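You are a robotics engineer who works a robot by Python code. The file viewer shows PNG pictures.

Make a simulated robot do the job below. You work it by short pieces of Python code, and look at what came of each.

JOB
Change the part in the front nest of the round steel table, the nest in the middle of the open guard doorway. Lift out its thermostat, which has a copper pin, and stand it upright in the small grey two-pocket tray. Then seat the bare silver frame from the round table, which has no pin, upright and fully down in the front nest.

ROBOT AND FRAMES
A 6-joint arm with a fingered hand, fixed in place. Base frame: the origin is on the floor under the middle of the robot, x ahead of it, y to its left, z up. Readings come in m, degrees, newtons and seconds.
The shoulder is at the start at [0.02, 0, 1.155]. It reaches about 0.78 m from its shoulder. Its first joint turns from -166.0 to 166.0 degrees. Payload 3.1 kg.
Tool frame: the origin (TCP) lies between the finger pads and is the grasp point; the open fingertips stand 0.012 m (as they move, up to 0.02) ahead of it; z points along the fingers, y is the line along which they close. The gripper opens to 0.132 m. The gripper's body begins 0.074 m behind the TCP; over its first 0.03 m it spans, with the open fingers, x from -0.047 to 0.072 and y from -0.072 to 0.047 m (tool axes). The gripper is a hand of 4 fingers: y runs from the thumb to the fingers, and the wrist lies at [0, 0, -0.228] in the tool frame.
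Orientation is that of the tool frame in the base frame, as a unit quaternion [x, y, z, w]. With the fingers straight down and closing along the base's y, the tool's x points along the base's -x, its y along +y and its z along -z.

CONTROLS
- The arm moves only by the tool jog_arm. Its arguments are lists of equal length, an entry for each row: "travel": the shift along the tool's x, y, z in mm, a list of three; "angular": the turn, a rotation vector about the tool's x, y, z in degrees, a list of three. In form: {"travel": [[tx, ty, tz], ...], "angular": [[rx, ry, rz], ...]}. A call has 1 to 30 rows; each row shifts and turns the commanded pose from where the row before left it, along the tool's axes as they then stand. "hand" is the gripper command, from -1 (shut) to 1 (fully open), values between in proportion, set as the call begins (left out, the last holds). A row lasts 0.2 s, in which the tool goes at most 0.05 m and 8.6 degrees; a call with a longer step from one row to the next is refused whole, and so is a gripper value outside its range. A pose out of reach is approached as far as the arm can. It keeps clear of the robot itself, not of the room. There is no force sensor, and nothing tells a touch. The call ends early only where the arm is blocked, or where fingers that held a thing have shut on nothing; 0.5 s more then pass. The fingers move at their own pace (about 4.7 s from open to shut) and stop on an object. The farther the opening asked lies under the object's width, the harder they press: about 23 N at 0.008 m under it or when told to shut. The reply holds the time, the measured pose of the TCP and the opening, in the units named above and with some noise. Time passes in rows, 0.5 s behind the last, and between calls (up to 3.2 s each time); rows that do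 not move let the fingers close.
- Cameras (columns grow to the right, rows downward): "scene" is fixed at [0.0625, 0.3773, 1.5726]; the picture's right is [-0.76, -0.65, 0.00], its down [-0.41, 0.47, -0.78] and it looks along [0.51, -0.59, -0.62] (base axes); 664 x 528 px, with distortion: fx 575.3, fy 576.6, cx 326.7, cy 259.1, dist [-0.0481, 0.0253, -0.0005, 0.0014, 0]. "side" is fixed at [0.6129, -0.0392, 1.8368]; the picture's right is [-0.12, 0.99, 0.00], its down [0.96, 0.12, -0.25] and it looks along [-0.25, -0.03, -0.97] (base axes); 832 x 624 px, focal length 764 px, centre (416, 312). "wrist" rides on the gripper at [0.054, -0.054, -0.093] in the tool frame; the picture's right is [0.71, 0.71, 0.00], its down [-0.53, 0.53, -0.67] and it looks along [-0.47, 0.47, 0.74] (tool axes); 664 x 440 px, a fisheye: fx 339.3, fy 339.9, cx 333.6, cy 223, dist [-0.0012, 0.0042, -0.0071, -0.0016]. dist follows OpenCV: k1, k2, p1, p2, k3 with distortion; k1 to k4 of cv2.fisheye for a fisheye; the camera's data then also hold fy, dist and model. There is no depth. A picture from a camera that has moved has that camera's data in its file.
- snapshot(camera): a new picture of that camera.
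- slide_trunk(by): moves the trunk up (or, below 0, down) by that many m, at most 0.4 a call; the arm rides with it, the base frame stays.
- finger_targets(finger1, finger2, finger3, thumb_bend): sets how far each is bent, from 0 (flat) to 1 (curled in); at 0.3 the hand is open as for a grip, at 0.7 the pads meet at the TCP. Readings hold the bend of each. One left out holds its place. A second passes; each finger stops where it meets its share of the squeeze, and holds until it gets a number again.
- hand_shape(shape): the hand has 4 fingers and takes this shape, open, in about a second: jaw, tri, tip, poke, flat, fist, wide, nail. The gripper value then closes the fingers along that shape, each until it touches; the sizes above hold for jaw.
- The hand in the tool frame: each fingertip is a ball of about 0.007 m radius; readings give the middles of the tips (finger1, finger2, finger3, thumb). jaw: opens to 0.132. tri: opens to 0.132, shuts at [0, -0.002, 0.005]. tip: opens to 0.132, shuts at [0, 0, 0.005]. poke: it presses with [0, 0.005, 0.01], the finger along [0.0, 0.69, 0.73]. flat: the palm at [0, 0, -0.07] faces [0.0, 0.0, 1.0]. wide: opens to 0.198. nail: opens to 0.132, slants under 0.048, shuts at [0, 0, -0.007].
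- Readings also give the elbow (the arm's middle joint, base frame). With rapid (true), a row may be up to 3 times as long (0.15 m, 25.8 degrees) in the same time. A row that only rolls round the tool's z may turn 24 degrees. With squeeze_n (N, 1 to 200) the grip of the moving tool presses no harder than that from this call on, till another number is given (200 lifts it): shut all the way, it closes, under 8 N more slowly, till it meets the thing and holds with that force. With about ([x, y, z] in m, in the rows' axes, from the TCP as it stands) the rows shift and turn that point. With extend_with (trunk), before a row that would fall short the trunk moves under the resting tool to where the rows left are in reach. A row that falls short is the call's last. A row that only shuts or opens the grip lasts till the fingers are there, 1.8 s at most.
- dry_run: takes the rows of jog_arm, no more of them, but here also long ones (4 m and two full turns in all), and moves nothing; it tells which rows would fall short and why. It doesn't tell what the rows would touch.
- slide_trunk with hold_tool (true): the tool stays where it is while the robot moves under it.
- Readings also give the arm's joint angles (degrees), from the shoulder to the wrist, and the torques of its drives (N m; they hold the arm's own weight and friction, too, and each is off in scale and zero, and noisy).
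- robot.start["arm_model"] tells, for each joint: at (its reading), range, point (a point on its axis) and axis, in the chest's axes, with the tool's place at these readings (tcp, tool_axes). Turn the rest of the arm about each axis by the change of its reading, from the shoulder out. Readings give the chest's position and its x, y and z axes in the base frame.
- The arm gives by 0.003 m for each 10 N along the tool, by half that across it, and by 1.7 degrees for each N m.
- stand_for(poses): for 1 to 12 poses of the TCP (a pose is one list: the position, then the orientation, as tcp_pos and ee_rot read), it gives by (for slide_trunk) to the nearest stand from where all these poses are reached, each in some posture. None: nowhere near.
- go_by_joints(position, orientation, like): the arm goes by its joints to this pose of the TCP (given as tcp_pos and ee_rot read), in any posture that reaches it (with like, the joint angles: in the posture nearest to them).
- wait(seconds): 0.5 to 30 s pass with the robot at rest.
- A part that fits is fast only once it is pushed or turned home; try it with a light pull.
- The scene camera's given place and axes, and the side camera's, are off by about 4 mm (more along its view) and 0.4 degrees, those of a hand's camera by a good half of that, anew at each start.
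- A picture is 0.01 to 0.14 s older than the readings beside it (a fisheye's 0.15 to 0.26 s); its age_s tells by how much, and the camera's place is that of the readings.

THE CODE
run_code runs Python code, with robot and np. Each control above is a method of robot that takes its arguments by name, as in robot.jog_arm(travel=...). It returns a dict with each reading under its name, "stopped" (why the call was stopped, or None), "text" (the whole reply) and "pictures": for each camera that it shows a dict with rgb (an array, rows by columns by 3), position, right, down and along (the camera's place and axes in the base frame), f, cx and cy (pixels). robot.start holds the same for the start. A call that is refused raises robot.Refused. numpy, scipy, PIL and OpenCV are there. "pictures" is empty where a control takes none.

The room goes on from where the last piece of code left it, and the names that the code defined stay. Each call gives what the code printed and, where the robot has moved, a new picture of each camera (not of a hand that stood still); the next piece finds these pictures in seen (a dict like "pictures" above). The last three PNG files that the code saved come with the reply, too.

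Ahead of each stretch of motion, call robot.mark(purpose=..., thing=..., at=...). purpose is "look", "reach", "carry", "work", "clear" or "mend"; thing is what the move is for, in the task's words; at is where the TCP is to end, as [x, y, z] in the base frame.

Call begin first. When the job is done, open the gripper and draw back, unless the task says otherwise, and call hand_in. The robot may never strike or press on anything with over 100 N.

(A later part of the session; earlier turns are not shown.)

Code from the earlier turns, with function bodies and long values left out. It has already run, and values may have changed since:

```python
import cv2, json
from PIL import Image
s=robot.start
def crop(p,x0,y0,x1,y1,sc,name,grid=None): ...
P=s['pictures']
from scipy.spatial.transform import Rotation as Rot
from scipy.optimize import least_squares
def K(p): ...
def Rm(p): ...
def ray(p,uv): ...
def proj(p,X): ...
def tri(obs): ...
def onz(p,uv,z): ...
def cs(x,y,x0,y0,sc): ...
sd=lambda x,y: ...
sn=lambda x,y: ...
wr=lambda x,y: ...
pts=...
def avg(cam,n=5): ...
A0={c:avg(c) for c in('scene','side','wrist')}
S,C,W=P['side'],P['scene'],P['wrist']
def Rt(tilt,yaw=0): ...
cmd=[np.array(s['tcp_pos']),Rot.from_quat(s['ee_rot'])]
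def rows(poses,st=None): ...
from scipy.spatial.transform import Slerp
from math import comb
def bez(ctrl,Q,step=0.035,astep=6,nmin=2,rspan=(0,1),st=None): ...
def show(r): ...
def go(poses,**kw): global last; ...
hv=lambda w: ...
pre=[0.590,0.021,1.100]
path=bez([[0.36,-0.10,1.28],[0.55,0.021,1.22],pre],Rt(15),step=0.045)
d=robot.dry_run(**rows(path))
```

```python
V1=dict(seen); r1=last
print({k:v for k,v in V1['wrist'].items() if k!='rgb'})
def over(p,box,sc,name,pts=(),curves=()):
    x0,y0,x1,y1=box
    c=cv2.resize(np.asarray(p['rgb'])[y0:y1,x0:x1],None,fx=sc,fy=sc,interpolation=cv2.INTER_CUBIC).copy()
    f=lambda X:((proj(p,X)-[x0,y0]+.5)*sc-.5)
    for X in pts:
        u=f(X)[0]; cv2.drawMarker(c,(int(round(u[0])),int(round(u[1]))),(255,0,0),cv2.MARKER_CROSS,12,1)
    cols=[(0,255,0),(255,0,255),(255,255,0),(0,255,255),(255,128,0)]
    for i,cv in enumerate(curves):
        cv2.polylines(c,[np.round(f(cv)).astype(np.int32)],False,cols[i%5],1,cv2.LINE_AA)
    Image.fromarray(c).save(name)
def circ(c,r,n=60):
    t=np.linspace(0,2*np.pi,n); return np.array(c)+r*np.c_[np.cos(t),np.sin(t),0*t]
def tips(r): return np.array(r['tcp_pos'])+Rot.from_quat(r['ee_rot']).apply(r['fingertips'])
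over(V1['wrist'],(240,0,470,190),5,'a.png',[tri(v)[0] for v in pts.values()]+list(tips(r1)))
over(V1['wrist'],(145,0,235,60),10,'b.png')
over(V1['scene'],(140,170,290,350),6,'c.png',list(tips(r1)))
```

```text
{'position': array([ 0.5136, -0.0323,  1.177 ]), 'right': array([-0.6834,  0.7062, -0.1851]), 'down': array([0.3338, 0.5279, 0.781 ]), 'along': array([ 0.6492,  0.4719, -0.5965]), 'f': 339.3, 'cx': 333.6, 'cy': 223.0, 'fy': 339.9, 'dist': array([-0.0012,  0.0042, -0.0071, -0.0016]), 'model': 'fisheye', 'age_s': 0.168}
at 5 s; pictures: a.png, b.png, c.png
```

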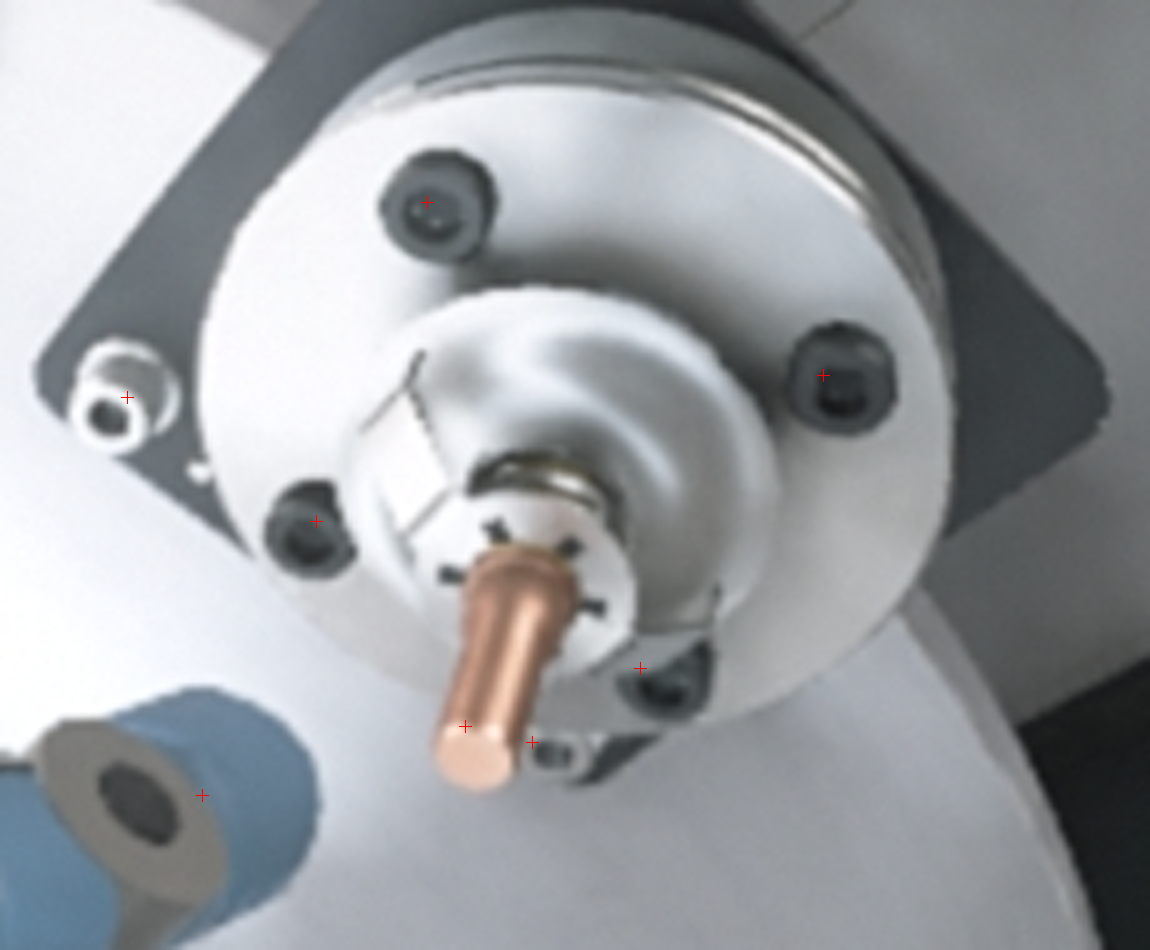

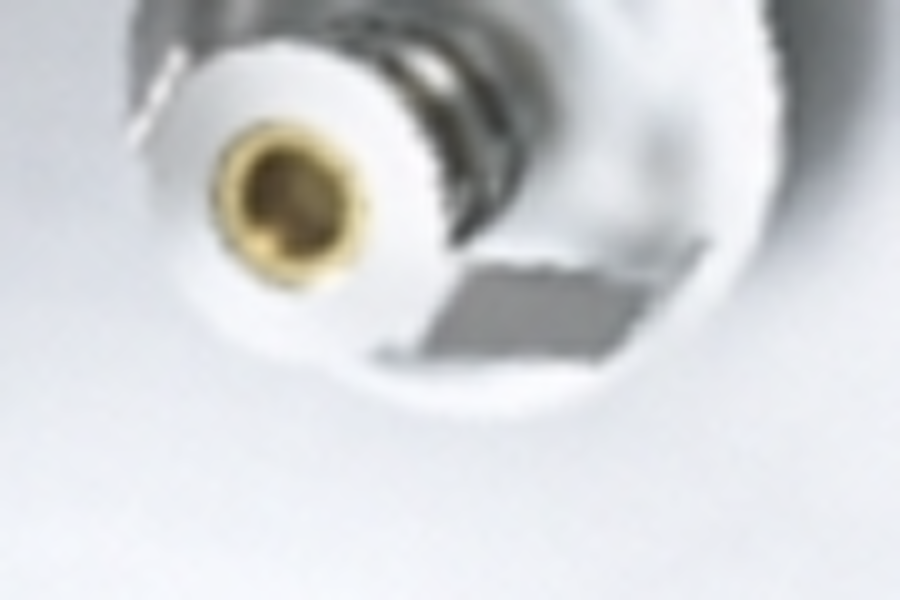

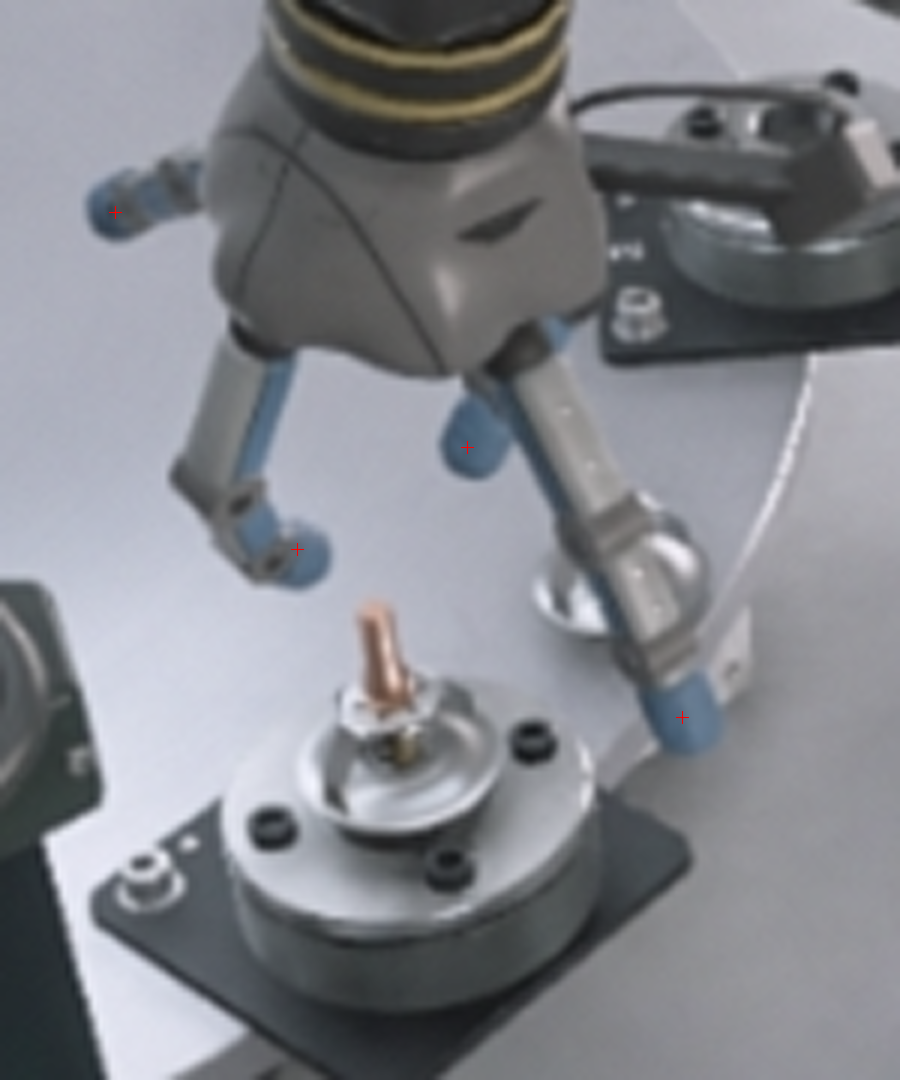

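```python
def ball(p,X,r=0.007,n=40):
    d=np.array(X)-p['position']; D=np.linalg.norm(d); d/=D
    a=np.cross(d,[0,0,1.]);a/=np.linalg.norm(a);b=np.cross(d,a);t=np.linspace(0,2*np.pi,n)
    return np.array(X)+r/np.sqrt(1-(r/D)**2)*(np.outer(np.cos(t),a)+np.outer(np.sin(t),b))
def tile(items,name,ncol=4):
    ims=[]
    for p,X,h in items:
        u=np.round(proj(p,X)[0]).astype(int); sc=320//(2*h)
        box=(u[0]-h,u[1]-h,u[0]+h,u[1]+h); print(box,sc)
        over(p,box,sc,'/tmp/t.png',[X],[ball(p,X)]); ims.append(np.asarray(Image.open('/tmp/t.png').resize((320,320))))
    while len(ims)%ncol: ims.append(ims[0]*0)
    Image.fromarray(np.vstack([np.hstack(ims[i:i+ncol]) for i in range(0,len(ims),ncol)])).save(name)
T0=tips(s);T1=tips(r1)
tile([(W,X,32) for X in T0]+[(V1['wrist'],T1[i],32) for i in(0,1,3)],'a.png')
tile([(S,T0[i],16) for i in(1,2,3)]+[(V1['side'],T1[2],16)]+[(C,X,16) for X in T0]+[(V1['scene'],X,16) for X in T1],'b.png')
```

```text
(np.int64(469), np.int64(40), np.int64(533), np.int64(104)) 5
(np.int64(409), np.int64(254), np.int64(473), np.int64(318)) 5
(np.int64(197), np.int64(254), np.int64(261), np.int64(318)) 5
(np.int64(133), np.int64(38), np.int64(197), np.int64(102)) 5
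(np.int64(542), np.int64(11), np.int64(606), np.int64(75)) 5
(np.int64(343), np.int64(201), np.int64(407), np.int64(265)) 5
(np.int64(248), np.int64(127), np.int64(312), np.int64(191)) 5
(np.int64(307), np.int64(108), np.int64(339), np.int64(140)) 10
(np.int64(200), np.int64(184), np.int64(232), np.int64(216)) 10
(np.int64(125), np.int64(88), np.int64(157), np.int64(120)) 10
(np.int64(459), np.int64(584), np.int64(491), np.int64(616)) 10
(np.int64(529), np.int64(111), np.int64(561), np.int64(143)) 10
(np.int64(438), np.int64(113), np.int64(470), np.int64(145)) 10
(np.int64(417), np.int64(76), np.int64(449), np.int64(108)) 10
(np.int64(499), np.int64(74), np.int64(531), np.int64(106)) 10
(np.int64(237), np.int64(273), np.int64(269), np.int64(305)) 10
(np.int64(173), np.int64(245), np.int64(205), np.int64(277)) 10
(np.int64(143), np.int64(189), np.int64(175), np.int64(221)) 10
(np.int64(201), np.int64(228), np.int64(233), np.int64(260)) 10
at 5 s; pictures: a.png, t.png, b.png
```

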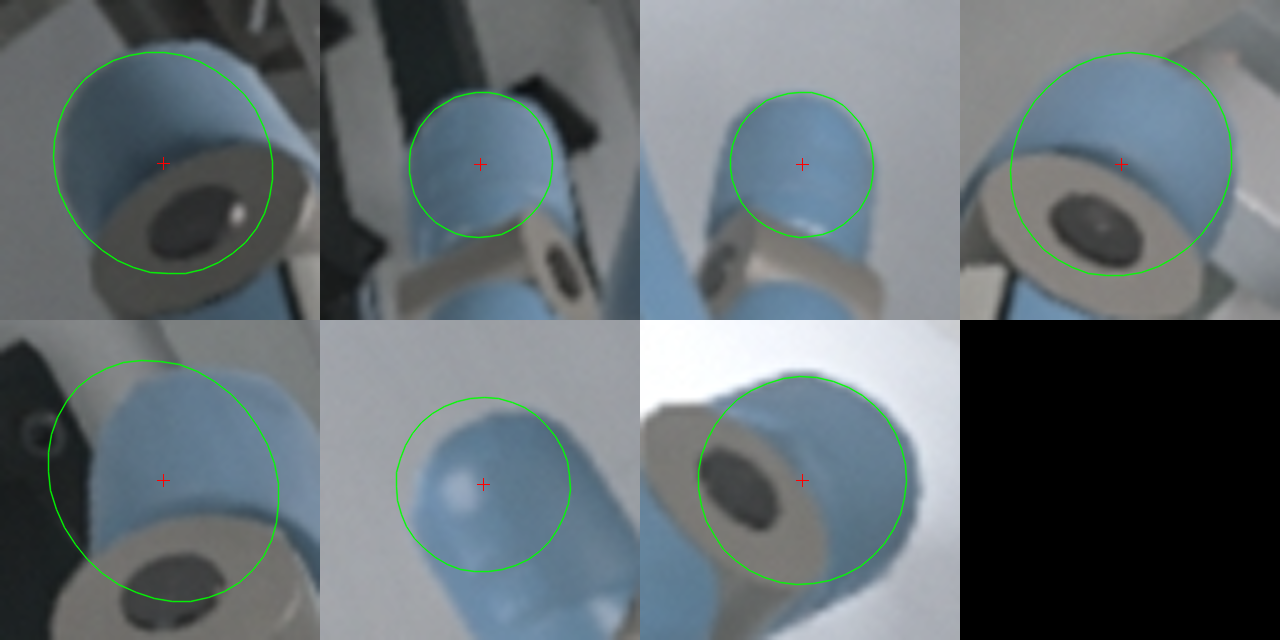

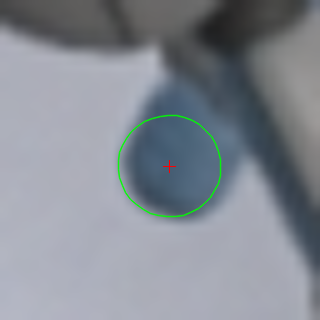

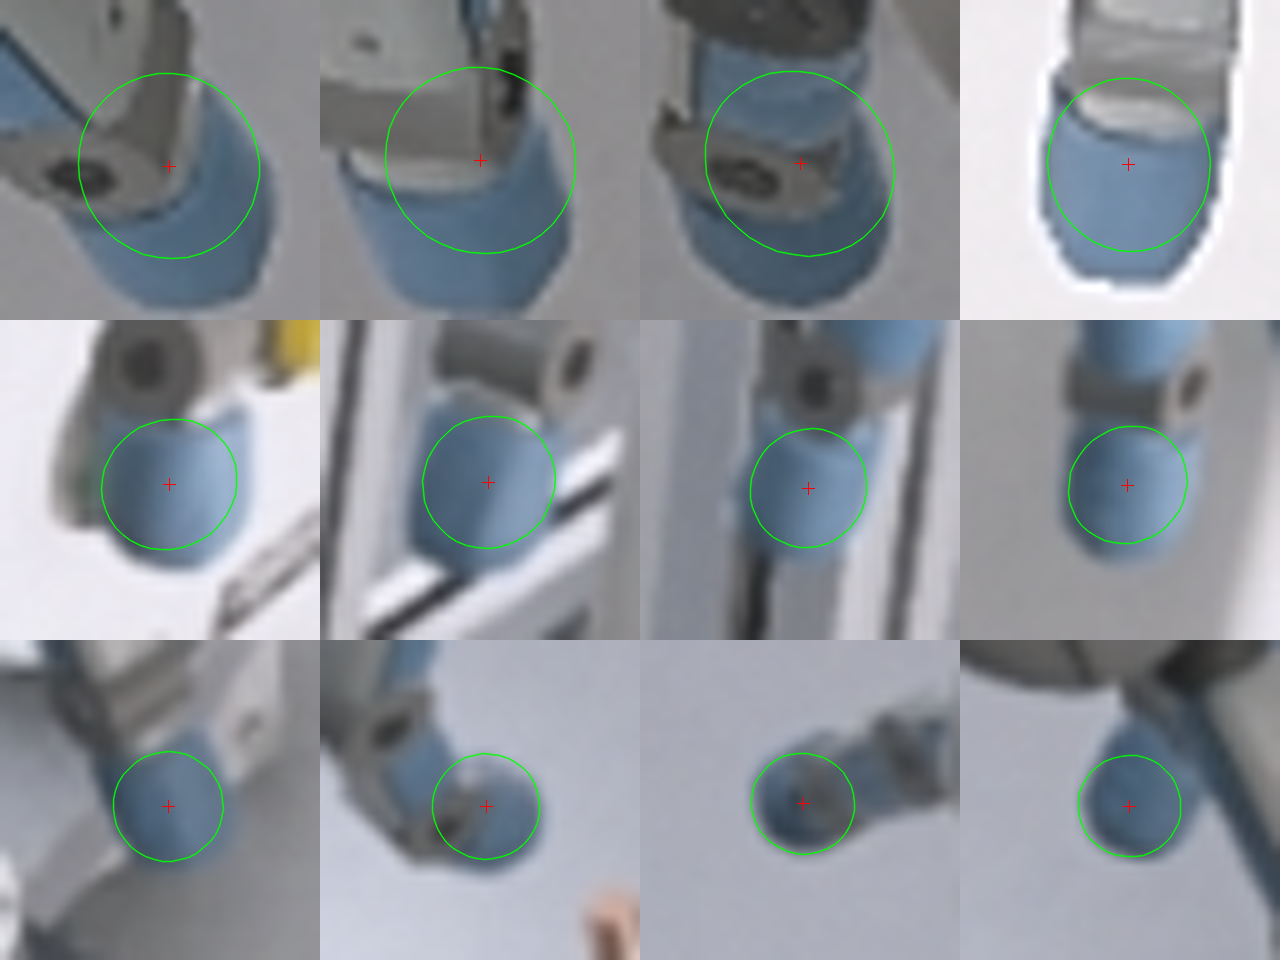

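```python
Rc_nom=np.array([[.7071,.7071,0],[-.5265,.5265,-.6675],[-.472,.472,.7447]]); u_,_,v_=np.linalg.svd(Rc_nom); Rc_nom=u_@v_
pc_nom=np.array([.054,-.054,-.093])
for r,p in((s,W),(r1,V1['wrist'])):
    R=Rot.from_quat(r['ee_rot']); print(R.inv().apply(p['position']-np.array(r['tcp_pos'])),R.inv().apply(Rm(p)))
for i in range(3):
    q=robot.snapshot(camera='wrist'); print({k:v for k,v in q.items() if k in('tcp_pos','ee_rot','clock')},q['pictures']['wrist']['position'])
views={'w0':(W,s),'w1':(V1['wrist'],r1)}
OBS=[]  # (cam, point, uv, sigma)
for k,v in pts.items():
    for p,uv in v: OBS.append(('side' if p is S else 'scene' if p is C else 'w0',k,uv,0.5))
OBS=[o for o in OBS if not(o[0]=='scene' and o[1] in('ring1','ring2'))]
OBS+=[('scene','ring1',cs(593,465,235,370,8),.4),('scene','ring2',cs(342,286,235,370,8),.4)]
for k,uv in dict(pintop=(476,758),boltA=(433,214),boltB=(843,389),boltC=(664,686),boltD=(305,540),sbolt2=(107,416),sbolt=(553,755)).items(): OBS.append(('w1',k,cs(*uv,240,0,5),.6))
OBS.append(('w1','frametop',cs(290,203,145,0,10),.6))
KN=[] # fixed cams: (cam, view, tip index, uv, sigma)
for i,b,uv in[(1,(307,108),(178,218)),(2,(200,184),(154,220)),(3,(125,88),(150,212))]: KN.append(('side','w0',i,cs(*uv,*b,10),1.2))
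KN.append(('side','w1',2,cs(163,200,459,584,10),1.2))
for i,b,uv in[(0,(529,111),(176,185)),(1,(438,113),(160,187)),(2,(417,76),(163,186)),(3,(499,74),(164,185))]: KN.append(('scene','w0',i,cs(*uv,*b,10),1.))
for i,b,uv in[(0,(237,273),(177,178)),(1,(173,245),(172,180)),(2,(143,189),(163,165)),(3,(201,228),(177,168))]: KN.append(('scene','w1',i,cs(*uv,*b,10),1.))
for i,b,uv in[(0,(469,40),(175,155)),(1,(409,254),(164,166)),(2,(197,254),(160,168)),(3,(133,38),(160,163))]: KN.append(('w0','w0',i,cs(*uv,*b,5),2.5 if i in(0,3) else 1.5))
KN+=[('w1','w1',1,cs(187,177,343,201,5),1.5),('w1','w1',3,cs(173,158,248,127,5),2.)]
def mk(p,pos,R):
    q=dict(p); q['position']=pos; q['right'],q['down'],q['along']=R; return q
def BA(verbose=True):
    global CAM,PT,TOOL,MOUNT
    vn=list(views); names=sorted({o[1] for o in OBS})
    def build(x):
        cams={};tools={}
        for j,(n,p) in enumerate((('scene',C),('side',S))):
            cams[n]=mk(p,p['position']+x[6*j:6*j+3]*.004,Rot.from_rotvec(x[6*j+3:6*j+6]*.35,degrees=True).apply(Rm(p)))
        pc=pc_nom+x[12:15]*.002; Rc=Rot.from_rotvec(x[15:18]*.22,degrees=True).apply(Rc_nom)
        for j,n in enumerate(vn):
            p,r=views[n]; e=x[18+6*j:24+6*j]
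            R=Rot.from_rotvec(e[3:]*.1,degrees=True)*Rot.from_matrix(Rm(p).T@Rc_nom); t=np.array(r['tcp_pos'])+e[:3]*.0006
            tools[n]=(t,R); cams[n]=mk(p,t+R.apply(pc),R.apply(Rc))
        return cams,tools,(pc,Rc),dict(zip(names,x[18+6*len(vn):].reshape(-1,3)))
    n0=18+6*len(vn); x=np.zeros(n0+3*len(names)); cams=build(x)[0]
    x[n0:]=np.ravel([tri([(cams[o[0]],o[2]) for o in OBS if o[1]==k])[0] for k in names])
    def res(x):
        cams,tools,_,X=build(x); r=[x[:n0]]
        for c,k,uv,sg in OBS: r.append((proj(cams[c],X[k])[0]-uv)/sg)
        for c,v,i,uv,sg in KN: r.append((proj(cams[c],tools[v][0]+tools[v][1].apply(views[v][1]['fingertips'][i]))[0]-uv)/sg)
        return np.concatenate(r)
    o=least_squares(res,x,loss='soft_l1',f_scale=2,x_scale='jac'); CAM,TOOL,MOUNT,PT=build(o.x)
    sg=np.sqrt(np.diag(np.linalg.inv(o.jac.T@o.jac)))[n0:].reshape(-1,3)*1000
    if verbose:
        print('params',o.x[:n0].reshape(-1,6).round(2),'rms',np.sqrt(np.mean(o.fun**2)),'mount',MOUNT[0])
        for k,g in zip(names,sg): print(k,PT[k],g.round(1))
        rr=o.fun[n0:].reshape(-1,2)
        for ob,e in zip(OBS+KN,rr):
            if np.abs(e).max()>2: print('big',ob[:3],e)
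BA()
```

```text
[ 0.0532 -0.0538 -0.0909] [[ 0.7072  0.707   0.001 ]
 [-0.5254  0.5264 -0.6686]
 [-0.4732  0.4723  0.7438]]
[ 0.0544 -0.0531 -0.0926] [[ 0.7077  0.7066 -0.0002]
 [-0.5242  0.525  -0.6706]
 [-0.4736  0.4746  0.7419]]
{} [ 0.5136 -0.0323  1.177 ]
{} [ 0.5136 -0.0323  1.177 ]
{} [ 0.5136 -0.0323  1.177 ]
params [[ 0.21 -0.21  0.31 -0.18  0.16  0.21]
 [-0.89 -0.22  0.18  0.14 -0.11 -0.21]
 [-0.2   0.16  1.13 -0.47 -1.26  0.55]
 [ 1.03  0.55  0.09  0.41 -0.98 -0.31]
 [-0.91 -0.48 -0.16 -0.17  0.42  0.08]] rms 0.4927329962210435 mount [ 0.0536 -0.0537 -0.0907]
boltA [ 0.5902 -0.01    1.0067] [0.9 0.7 1.2]
boltB [0.5708 0.0332 1.0067] [0.9 0.8 1.2]
boltC [0.6139 0.0523 1.0071] [1.  0.8 1.2]
boltD [0.6334 0.009  1.007 ] [1.  0.8 1.3]
frametop [ 0.65   -0.0907  0.9956] [1.  0.8 1.3]
pintop [0.6016 0.0212 1.06  ] [0.9 0.7 1. ]
ring1 [ 0.4491 -0.0257  0.787 ] [1.2 1.1 2.2]
ring2 [ 0.5209 -0.0259  0.7828] [1.3 1.1 2.2]
sbolt [0.6535 0.0666 0.9787] [1.1 0.9 1.3]
sbolt2 [ 0.6602 -0.0168  0.9765] [1.1 0.8 1.5]
at 5 s; pictures: none, as the robot has not moved
```

```python
def fitc(obs,x0,fix=None):
    # obs: list of (cam, [uv...]); x=(cx,cy,cz,r)
    fix=fix or {}
    def res(x):
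        r=[]
        for p,uvs in obs:
            for uv in uvs:
                X=onz(p,uv,x[2]); r.append((np.linalg.norm(X[:2]-x[:2])-x[3])/np.linalg.norm(X-p['position'])*p['f'])
        return np.r_[r,[(x[i]-v)*1e4 for i,v in fix.items()]]
    o=least_squares(res,x0,x_scale=.001); return o.x,round(float(np.sqrt(np.mean(o.fun**2))),2)
L=lambda l,*a:[cs(x,y,*a) for x,y in l]
NC={0:.6019,1:.0211}
print('dish',fitc([(CAM['w1'],L([(530,286),(620,298),(700,341),(765,425),(781,490),(760,570),(420,318),(345,430),(338,480)],240,0,5)),(CAM['side'],L([(580,548),(672,645),(580,740),(488,645)],330,350,4)),(CAM['scene'],L([(420,590),(300,560),(235,455),(560,545),(640,430)],170,260,12))],[.602,.021,1.015,.024],NC))
print('top plate',fitc([(CAM['w1'],L([(520,489),(590,512),(630,565),(636,610),(585,672),(470,497),(412,560)],240,0,5)),(CAM['scene'],L([(320,345),(420,385),(510,310)],170,260,12))],[.602,.021,1.03,.012],NC))
print('nest top',fitc([(CAM['w1'],L([(550,84),(380,112),(240,225),(198,380),(250,545),(800,150),(930,330),(945,470),(850,650)],240,0,5)),(CAM['side'],L([(575,470),(405,645),(745,645),(575,818)],330,350,4))],[.602,.021,1.0,.045],NC))
print('pin',fitc([(CAM['w1'],L([(436,755),(476,792),(516,760),(476,724)],240,0,5))],[.602,.021,1.06,.004],{2:1.06}))
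FC={0:.650,1:-.0907}
print('frame dish',fitc([(CAM['w1'],L([(765,20),(783,130),(740,280),(620,385),(480,418),(360,390)],145,0,10)),(CAM['side'],L([(140,680),(54,770),(140,863),(231,770)],330,350,4)),(CAM['scene'],L([(192,465),(270,555),(380,578),(520,545),(606,440)],215,235,14))],[.65,-.09,.975,.024]))
print('frame top',fitc([(CAM['w1'],L([(280,40),(390,90),(445,190),(190,62),(140,180),(200,310),(290,362)],145,0,10)),(CAM['side'],L([(135,732),(179,776),(135,821),(91,776)],330,350,4))],[.65,-.09,.995,.012],FC))
print('table',fitc([(CAM['side'],[(300,545),(340,527),(410,511.5),(530,518.5),(600,540),(660,574)]),(CAM['scene'],[(274.5,240),(270.5,260),(245,162),(165,135),(50,138.5),(100,380)])],[.95,.0,.96,.33]))
for n,c in(('ring1',(440,171)),('ring2',(416,381))):
    print(n,onz(CAM['side'],cs(*c,330,350,4),.785),[np.linalg.norm(onz(CAM['side'],cs(c[0]+d,c[1],330,350,4),.785)-onz(CAM['side'],cs(*c,330,350,4),.785)) for d in(44.5,67.5)])
crop(C,245,172,305,226,16,'a.png')
```

```text
dish (array([0.6019, 0.0211, 1.0118, 0.0248]), 0.53)
top plate (array([0.6019, 0.0211, 1.0326, 0.0118]), 0.39)
nest top (array([0.6019, 0.0211, 1.0009, 0.0446]), 0.74)
pin (array([0.6018, 0.0213, 1.06  , 0.0039]), 0.38)
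frame dish (array([ 0.6494, -0.0897,  0.9761,  0.0244]), 0.46)
frame top (array([ 0.65  , -0.0907,  0.9952,  0.0116]), 0.28)
table (array([1.0037, 0.0477, 0.9598, 0.4034]), 1.49)
ring1 [ 0.4488 -0.0259  0.785 ] [np.float64(0.015417734689823558), np.float64(0.02338658305711804)]
ring2 [ 0.5212 -0.0259  0.785 ] [np.float64(0.0151547719145464), np.float64(0.022987702488575026)]
at 5 s; pictures: a.png
```

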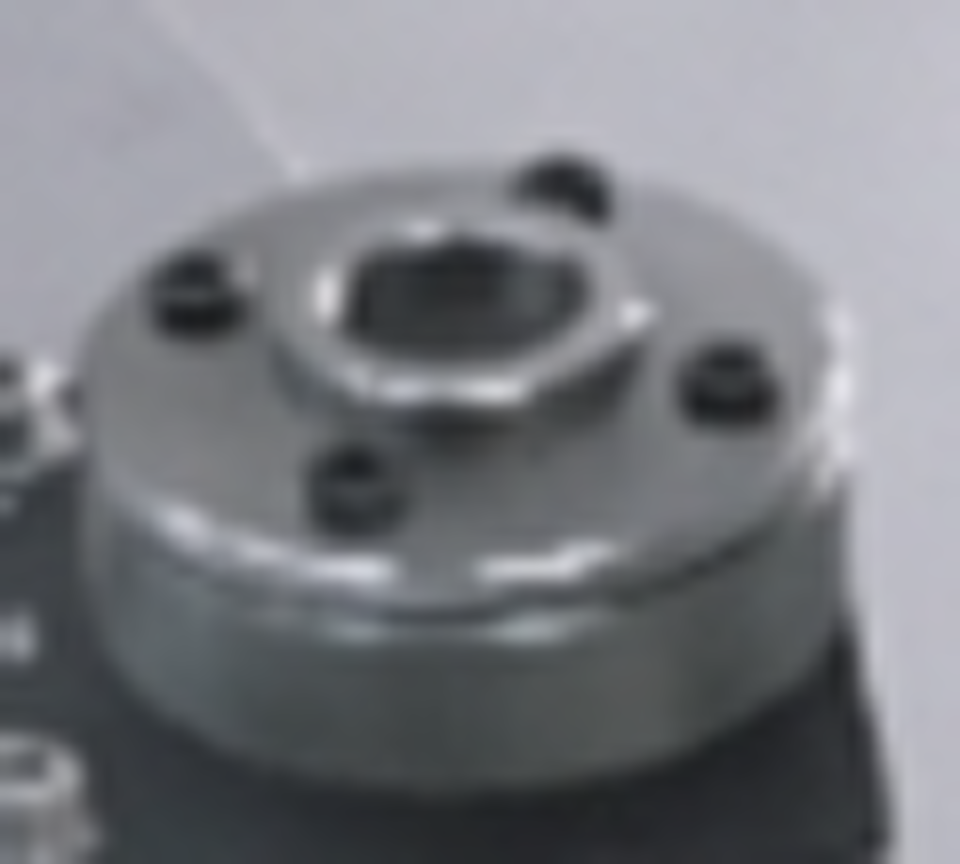

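```python
g=[0.6007,0.0216,1.0525]
robot.mark(purpose='reach',thing='thermostat with the copper pin',at=g)
r2=go(bez([[0.599,0.0215,1.075],g],Rt(15),step=0.016),hand=hv(0.022))
```

```text
stopped None
clock 6.4
tcp_pos [0.5999, 0.0201, 1.0521]
ee_rot [0.0, 0.991, -0.002, 0.13]
opening 0.0222
bend [0.08, 0.7, 0.08, 0.64]
fingertips [[0.0934, -0.0006, -0.0069], [0.0003, 0.0098, 0.0014], [-0.0928, -0.0009, -0.0075], [-0.0001, -0.0131, 0.0014]]
joint angles [-2.2, 56.0, 0.0, 42.3, -0.7, 66.6, -87.6]
joint torques [1.19, -13.75, -1.02, -3.94, 0.04, -0.17, 0.02]
chest position [0.0019, 0.0011, 1.1534]
cmd [0.6007 0.0216 1.0525] err mm [-0.8 -1.5 -0.4] rot err [-0.2273  0.0532 -0.0299]
at 6 s; pictures: scene, wrist, side
```

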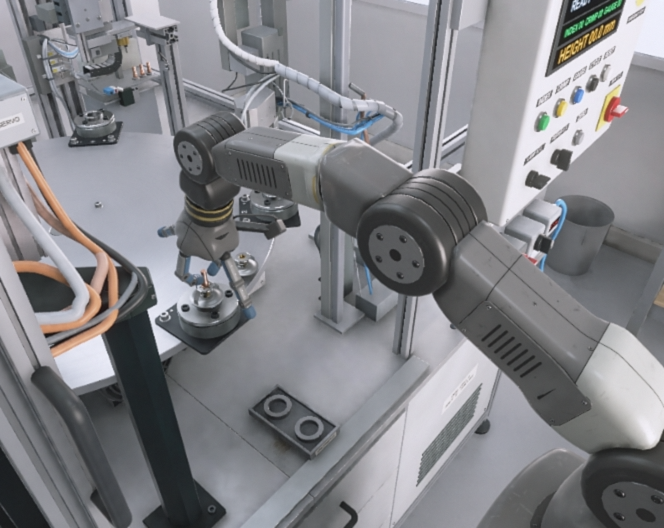

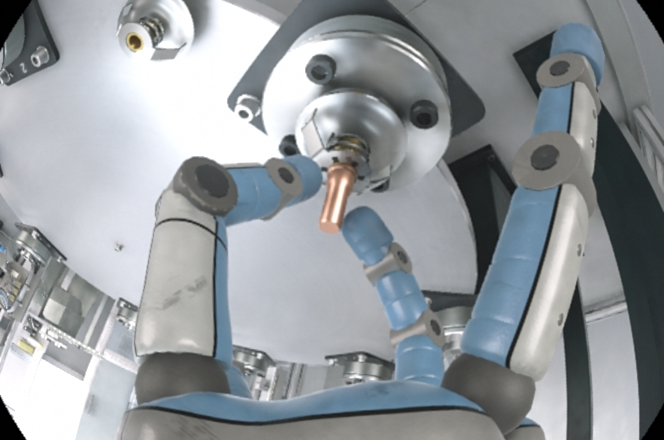

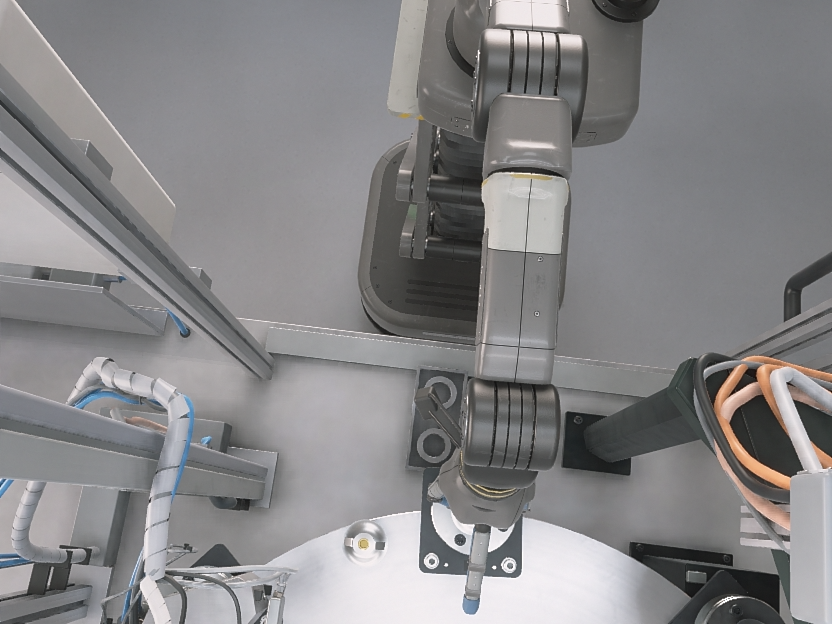

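```python
V2=dict(seen)
def wcam(p,r):
    R=Rot.from_matrix(Rm(p).T@Rc_nom); t=np.array(r['tcp_pos']); return mk(p,t+R.apply(MOUNT[0]),R.apply(MOUNT[1]))
w2=wcam(V2['wrist'],r2); T2=tips(r2); print(T2,(T2[1]+T2[3])/2, w2['position'],V2['wrist']['position'])
N=np.array([.6019,.0211])
over(w2,(230,40,470,260),5,'a.png',[PT[k] for k in PT]+[(T2[1]+T2[3])/2],[ball(w2,T2[1]),ball(w2,T2[3]),circ([*N,1.06],.0039),circ([*N,1.0326],.0118),circ([*N,1.0118],.0248),circ([*N,1.001],.0446)])
```

```text
[[0.5079 0.0195 1.0347]
 [0.6    0.0299 1.0506]
 [0.6876 0.0193 1.0833]
 [0.6004 0.007  1.0508]] [0.6002 0.0184 1.0507] [ 0.5247 -0.0337  1.1258] [ 0.5243 -0.0326  1.1292]
at 6 s; pictures: a.png
```

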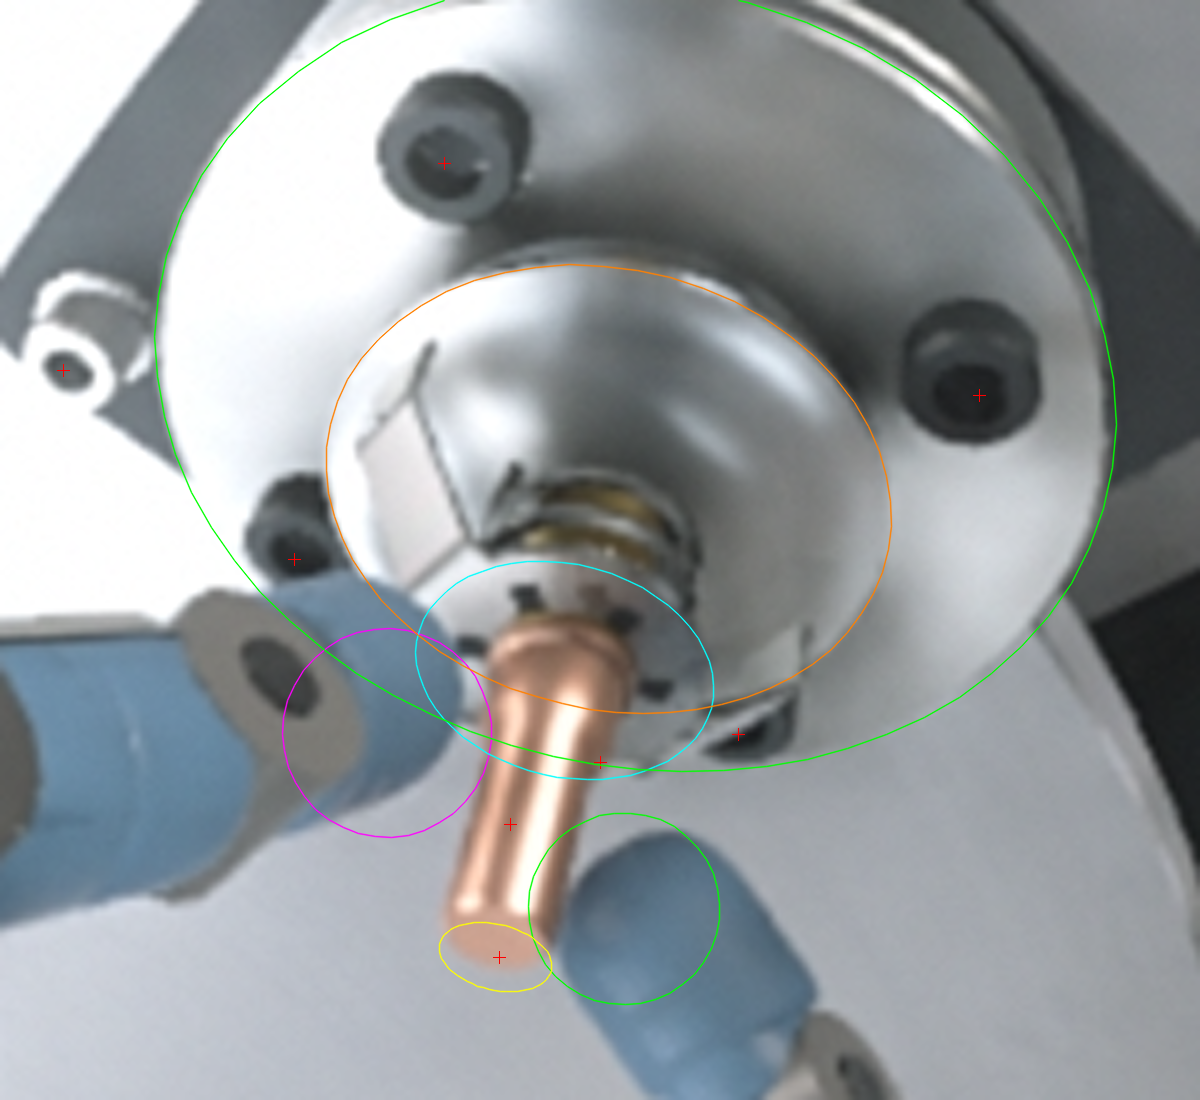

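```python
def toolof(p):
    R=Rot.from_matrix(Rm(p).T@Rc_nom); return p['position']-R.apply(pc_nom),R
def addview(n,p,r):
    q=dict(r); q['tcp_pos']=toolof(p)[0]; views[n]=(p,q); print(n,q['tcp_pos'],r['tcp_pos'])
addview('w0',W,s);addview('w1',V1['wrist'],r1);addview('w2',V2['wrist'],r2)
for k,uv in dict(pintop=(499,941),boltA=(447,162),boltB=(969,393),boltD=(298,549),sbolt2=(69,371)).items(): OBS.append(('w2',k,cs(*uv,230,40,5),.6))
OBS.append(('w2','frametop',(134.3,41.3),1.))
KN=[k for k in KN if k[0]!='w1']
BA()
def wcam(p):
    t,R=toolof(p); return mk(p,t+R.apply(MOUNT[0]),R.apply(MOUNT[1]))
print(TOOL['w2'][0])
# finger tip centres on the tool plane x=0
def ontoolx(p,uv):
    t,R=toolof(p); o,d=ray(wcam(p),uv); o=R.inv().apply(o-t); d=R.inv().apply(d); return o-d*o[0]/d[0]
print('thumb',ontoolx(V2['wrist'],cs(355,682,230,40,5)),'f2',ontoolx(V2['wrist'],cs(660,925,230,40,5)))
print('thumb1',ontoolx(V1['wrist'],cs(173,158,248,127,5)),'f2',ontoolx(V1['wrist'],cs(187,177,343,201,5)))
t,R=TOOL['w2']; print('pin axis in tool',R.inv().apply([PT['pintop']-t,PT['pintop']-[0,0,.012]-t]))
over(CAM['w2'],(100,0,210,75),9,'a.png',[PT['frametop']])
over(mk(V2['scene'],CAM['scene']['position'],Rm(CAM['scene'])),(165,245,265,335),9,'b.png',[PT['pintop']])
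```

```text
w0 [ 0.3338 -0.218   1.3006] [0.3328, -0.2182, 1.3026]
w1 [0.5899 0.0217 1.1012] [0.5901, 0.0205, 1.1014]
w2 [0.6005 0.0215 1.0534] [0.5999, 0.0201, 1.0521]
params [[ 0.3  -0.15  0.15  0.13  0.03  0.24]
 [-0.85 -0.24 -0.04  0.43 -0.27  0.04]
 [-0.04 -0.11  1.24 -0.99 -1.72  0.21]
 [ 0.84  0.77  0.35  0.69 -0.93 -0.13]
 [ 0.36 -0.18 -0.55  0.16  0.21 -0.02]
 [-1.23 -0.49  0.17 -0.38  0.01  0.11]] rms 0.5103664686584878 mount [ 0.0539 -0.0542 -0.0905]
boltA [ 0.5911 -0.0086  1.0056] [0.8 0.6 1.1]
boltB [0.5717 0.0346 1.0058] [0.7 0.7 1. ]
boltC [0.6147 0.0538 1.0063] [0.9 0.7 1.1]
boltD [0.6344 0.0104 1.0057] [0.9 0.7 1.1]
frametop [ 0.6511 -0.0894  0.9942] [0.9 0.7 1.1]
pintop [0.6024 0.0226 1.0592] [0.8 0.6 0.8]
ring1 [ 0.4503 -0.0241  0.7856] [1.1 1.1 2.1]
ring2 [ 0.5221 -0.0242  0.7816] [1.2 1.  2.1]
sbolt [0.6543 0.0682 0.9781] [1.  0.8 1.2]
sbolt2 [ 0.6611 -0.0152  0.9761] [1.  0.7 1.2]
[0.5998 0.0212 1.0535]
thumb [ 0.     -0.0165  0.0043] f2 [-0.      0.0143  0.0038]
thumb1 [ 0.     -0.025   0.0063] f2 [0.     0.0256 0.0057]
pin axis in tool [[-0.004   0.0013 -0.0048]
 [-0.0009  0.0013  0.0068]]
at 6 s; pictures: a.png, b.png
```

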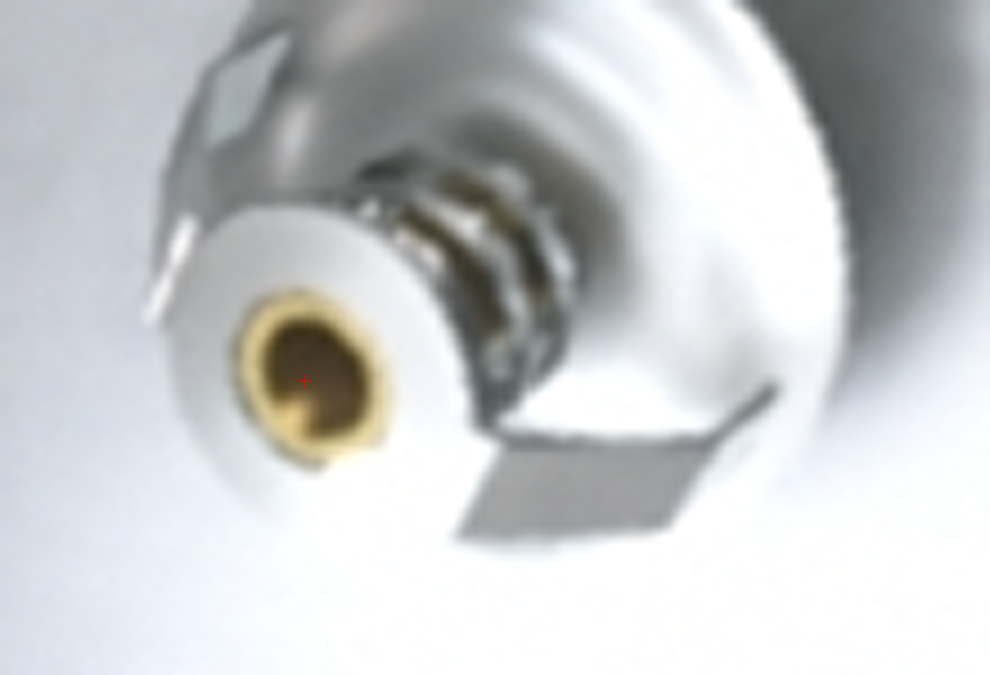

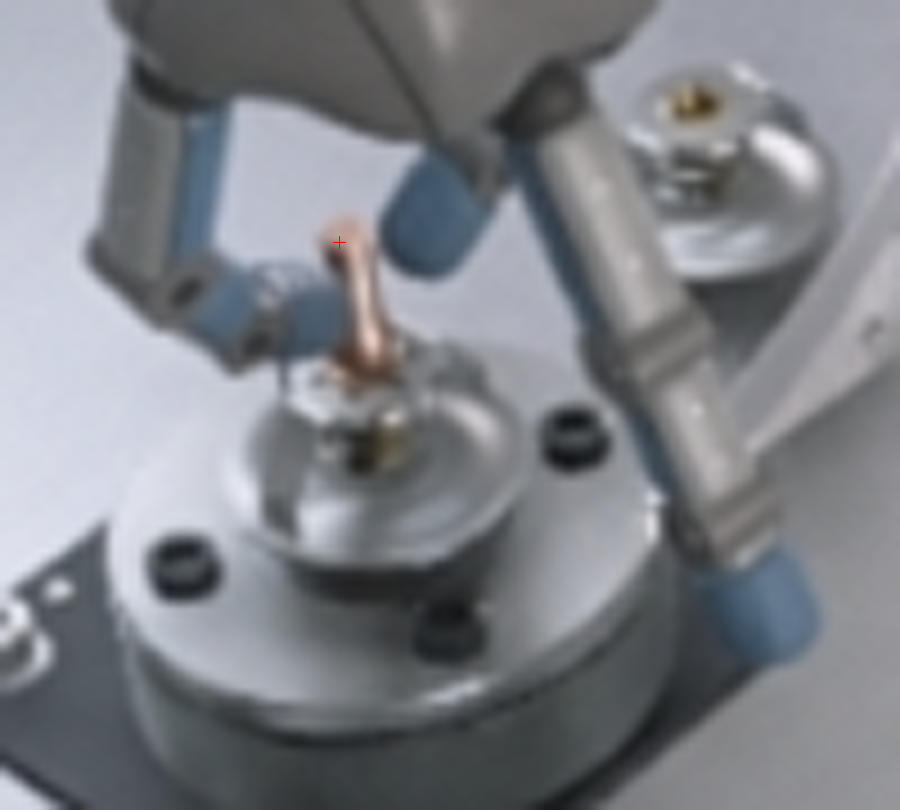

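```python
g=np.array([0.6018,0.0226,1.0512])
robot.mark(purpose='reach',thing='thermostat with the copper pin',at=g.tolist())
r3=go([(g,Rt(15)),(g,Rt(15))],hand=-1,squeeze_n=7.5)
print(r3['text'])
```

```text
stopped None
clock 7.4
tcp_pos [0.6, 0.0229, 1.0533]
ee_rot [0.0, 0.991, -0.002, 0.13]
opening 0.0129
bend [0.08, 0.7, 0.08, 0.66]
fingertips [[0.0934, -0.0006, -0.0069], [0.0007, 0.0085, 0.0032], [-0.0928, -0.0009, -0.0075], [0.0005, -0.0108, 0.0033]]
joint angles [-2.4, 56.6, 0.0, 41.5, -0.7, 66.9, -87.4]
joint torques [0.97, -13.36, -1.23, -3.88, 0.08, -0.19, -0.05]
chest position [0.0019, 0.0011, 1.1534]
cmd [0.6018 0.0226 1.0512] err mm [-1.8  0.3  2.1] rot err [-0.2273  0.0532 -0.0299]
clock: 7.4
tcp_pos: [0.6, 0.0229, 1.0533]
ee_rot: [0.0, 0.991, -0.002, 0.13]
opening: 0.0129
shape: tip
bend: [0.08, 0.7, 0.08, 0.66]
fingertips: [[0.0934, -0.0006, -0.0069], [0.0007, 0.0085, 0.0032], [-0.0928, -0.0009, -0.0075], [0.0005, -0.0108, 0.0033]]
joint angles: [-2.4, 56.6, 0.0, 41.5, -0.7, 66.9, -87.4]
joint torques: [0.97, -13.36, -1.23, -3.88, 0.08, -0.19, -0.05]
elbow: [0.2677, 0.0089, 1.2781]
joints allow a turn about the tool's z of: [260.0, -80.0]
trunk travel left (down, up): [-0.28, 0.106]
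chest position: [0.0019, 0.0011, 1.1534]
chest axes: [[1.0, 0.0, -0.0016], [0.0, 1.0, -0.0008], [0.0016, 0.0008, 1.0]]
at 7 s; pictures: scene, wrist, side
```

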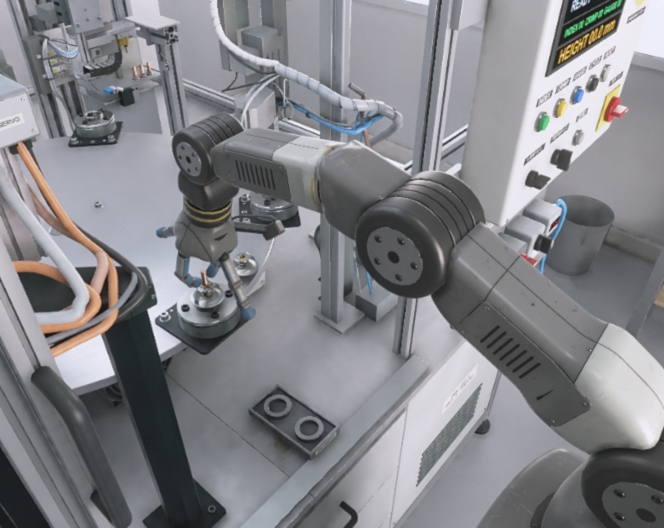

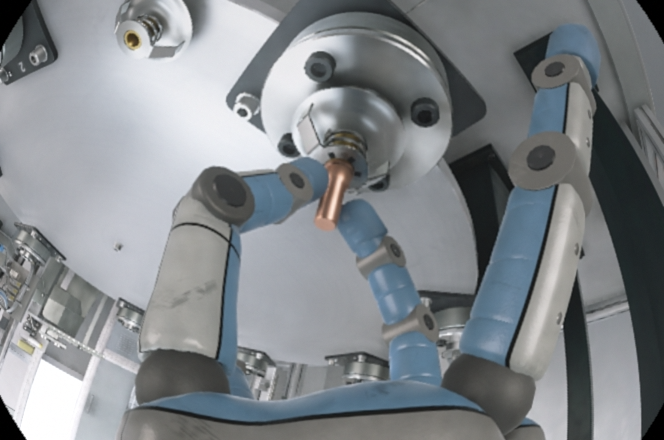

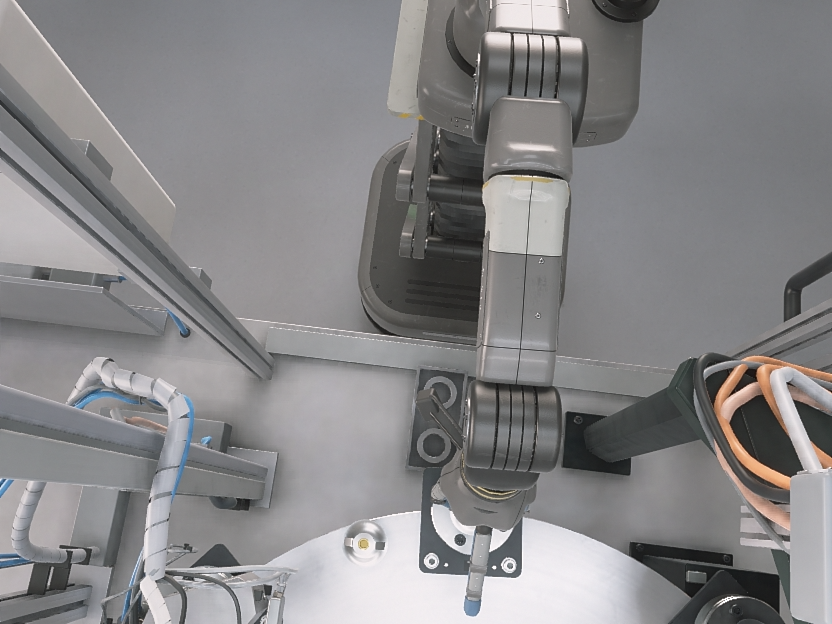

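```python
V3=dict(seen); w3=wcam(V3['wrist']); print(toolof(V3['wrist'])[0])
scam=lambda p:mk(p,CAM['scene']['position'],Rm(CAM['scene']))
dcam=lambda p:mk(p,CAM['side']['position'],Rm(CAM['side']))
N=np.mean([PT[k][:2] for k in('boltA','boltB','boltC','boltD')],0);print(N)
over(w3,(230,40,470,280),4,'a.png',[PT[k] for k in PT],[circ([*N,1.011],.0248)])
over(scam(V3['scene']),(165,245,265,335),9,'b.png',[PT['pintop']])
```

```text
[0.6034 0.0225 1.0513]
[0.603  0.0226]
at 7 s; pictures: a.png, b.png
```

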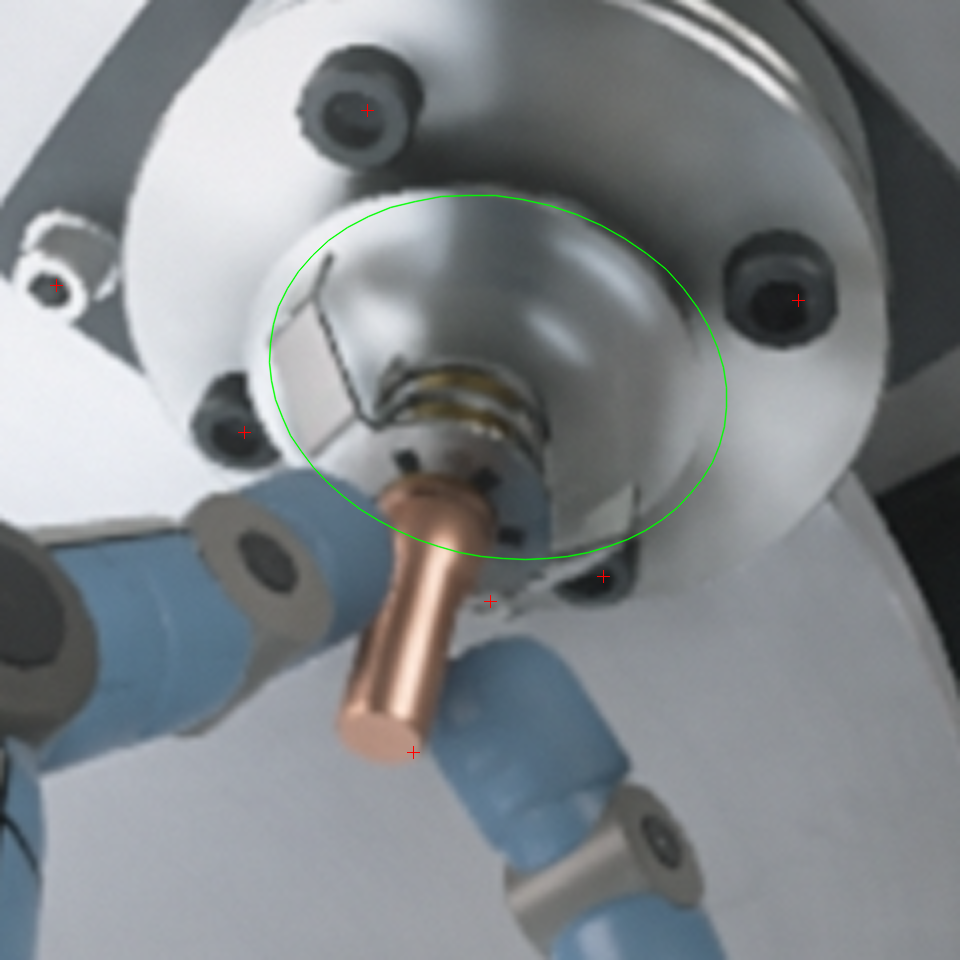

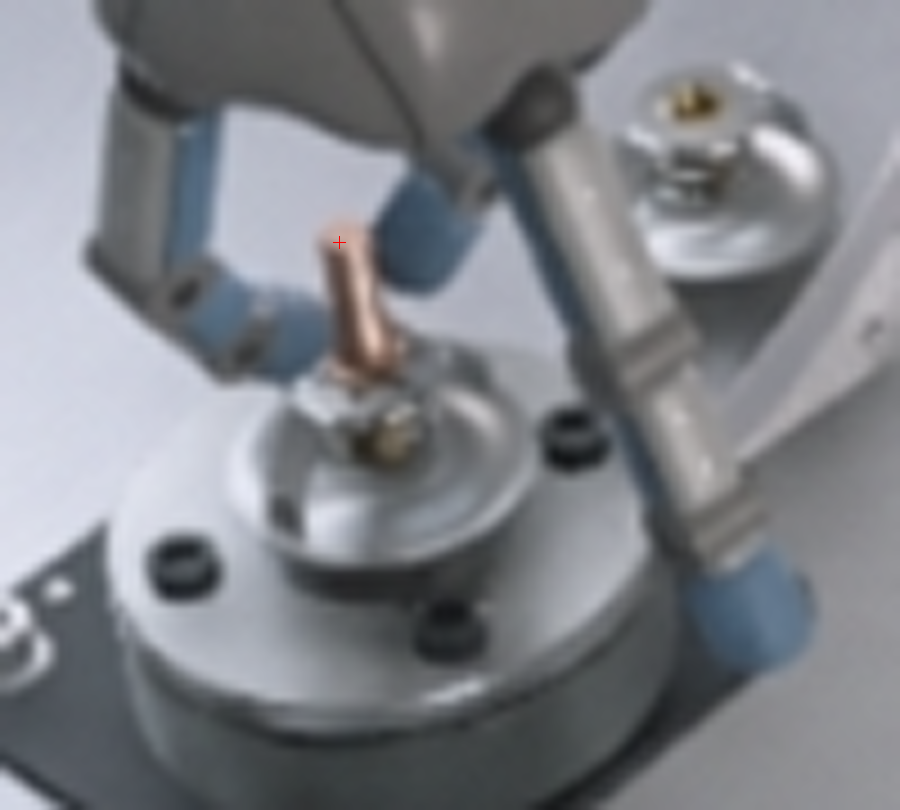

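```python
g3=g.copy()
robot.mark(purpose='carry',thing='thermostat with the copper pin',at=[0.449,-0.025,0.828])
r4=go(bez([g+[0,0,0.032]],Rt(15),step=0.008))
```

```text
stopped None
clock 9.2
tcp_pos [0.6019, 0.0218, 1.0847]
ee_rot [0.0, 0.991, -0.002, 0.13]
opening 0.0096
bend [0.19, 0.71, 0.19, 0.67]
fingertips [[0.0821, 0.0002, 0.0019], [0.0002, 0.0071, 0.003], [-0.0819, -0.0003, 0.0019], [0.0004, -0.0094, 0.0043]]
joint angles [-2.3, 57.7, 0.0, 32.4, -0.7, 74.8, -87.6]
joint torques [1.13, -13.1, -1.22, -4.63, 0.08, -0.14, -0.03]
chest position [0.002, 0.0011, 1.1534]
cmd [0.6018 0.0226 1.0832] err mm [ 0.1 -0.8  1.5] rot err [-0.2273  0.0532 -0.0299]
at 9 s; pictures: scene, wrist, side
```

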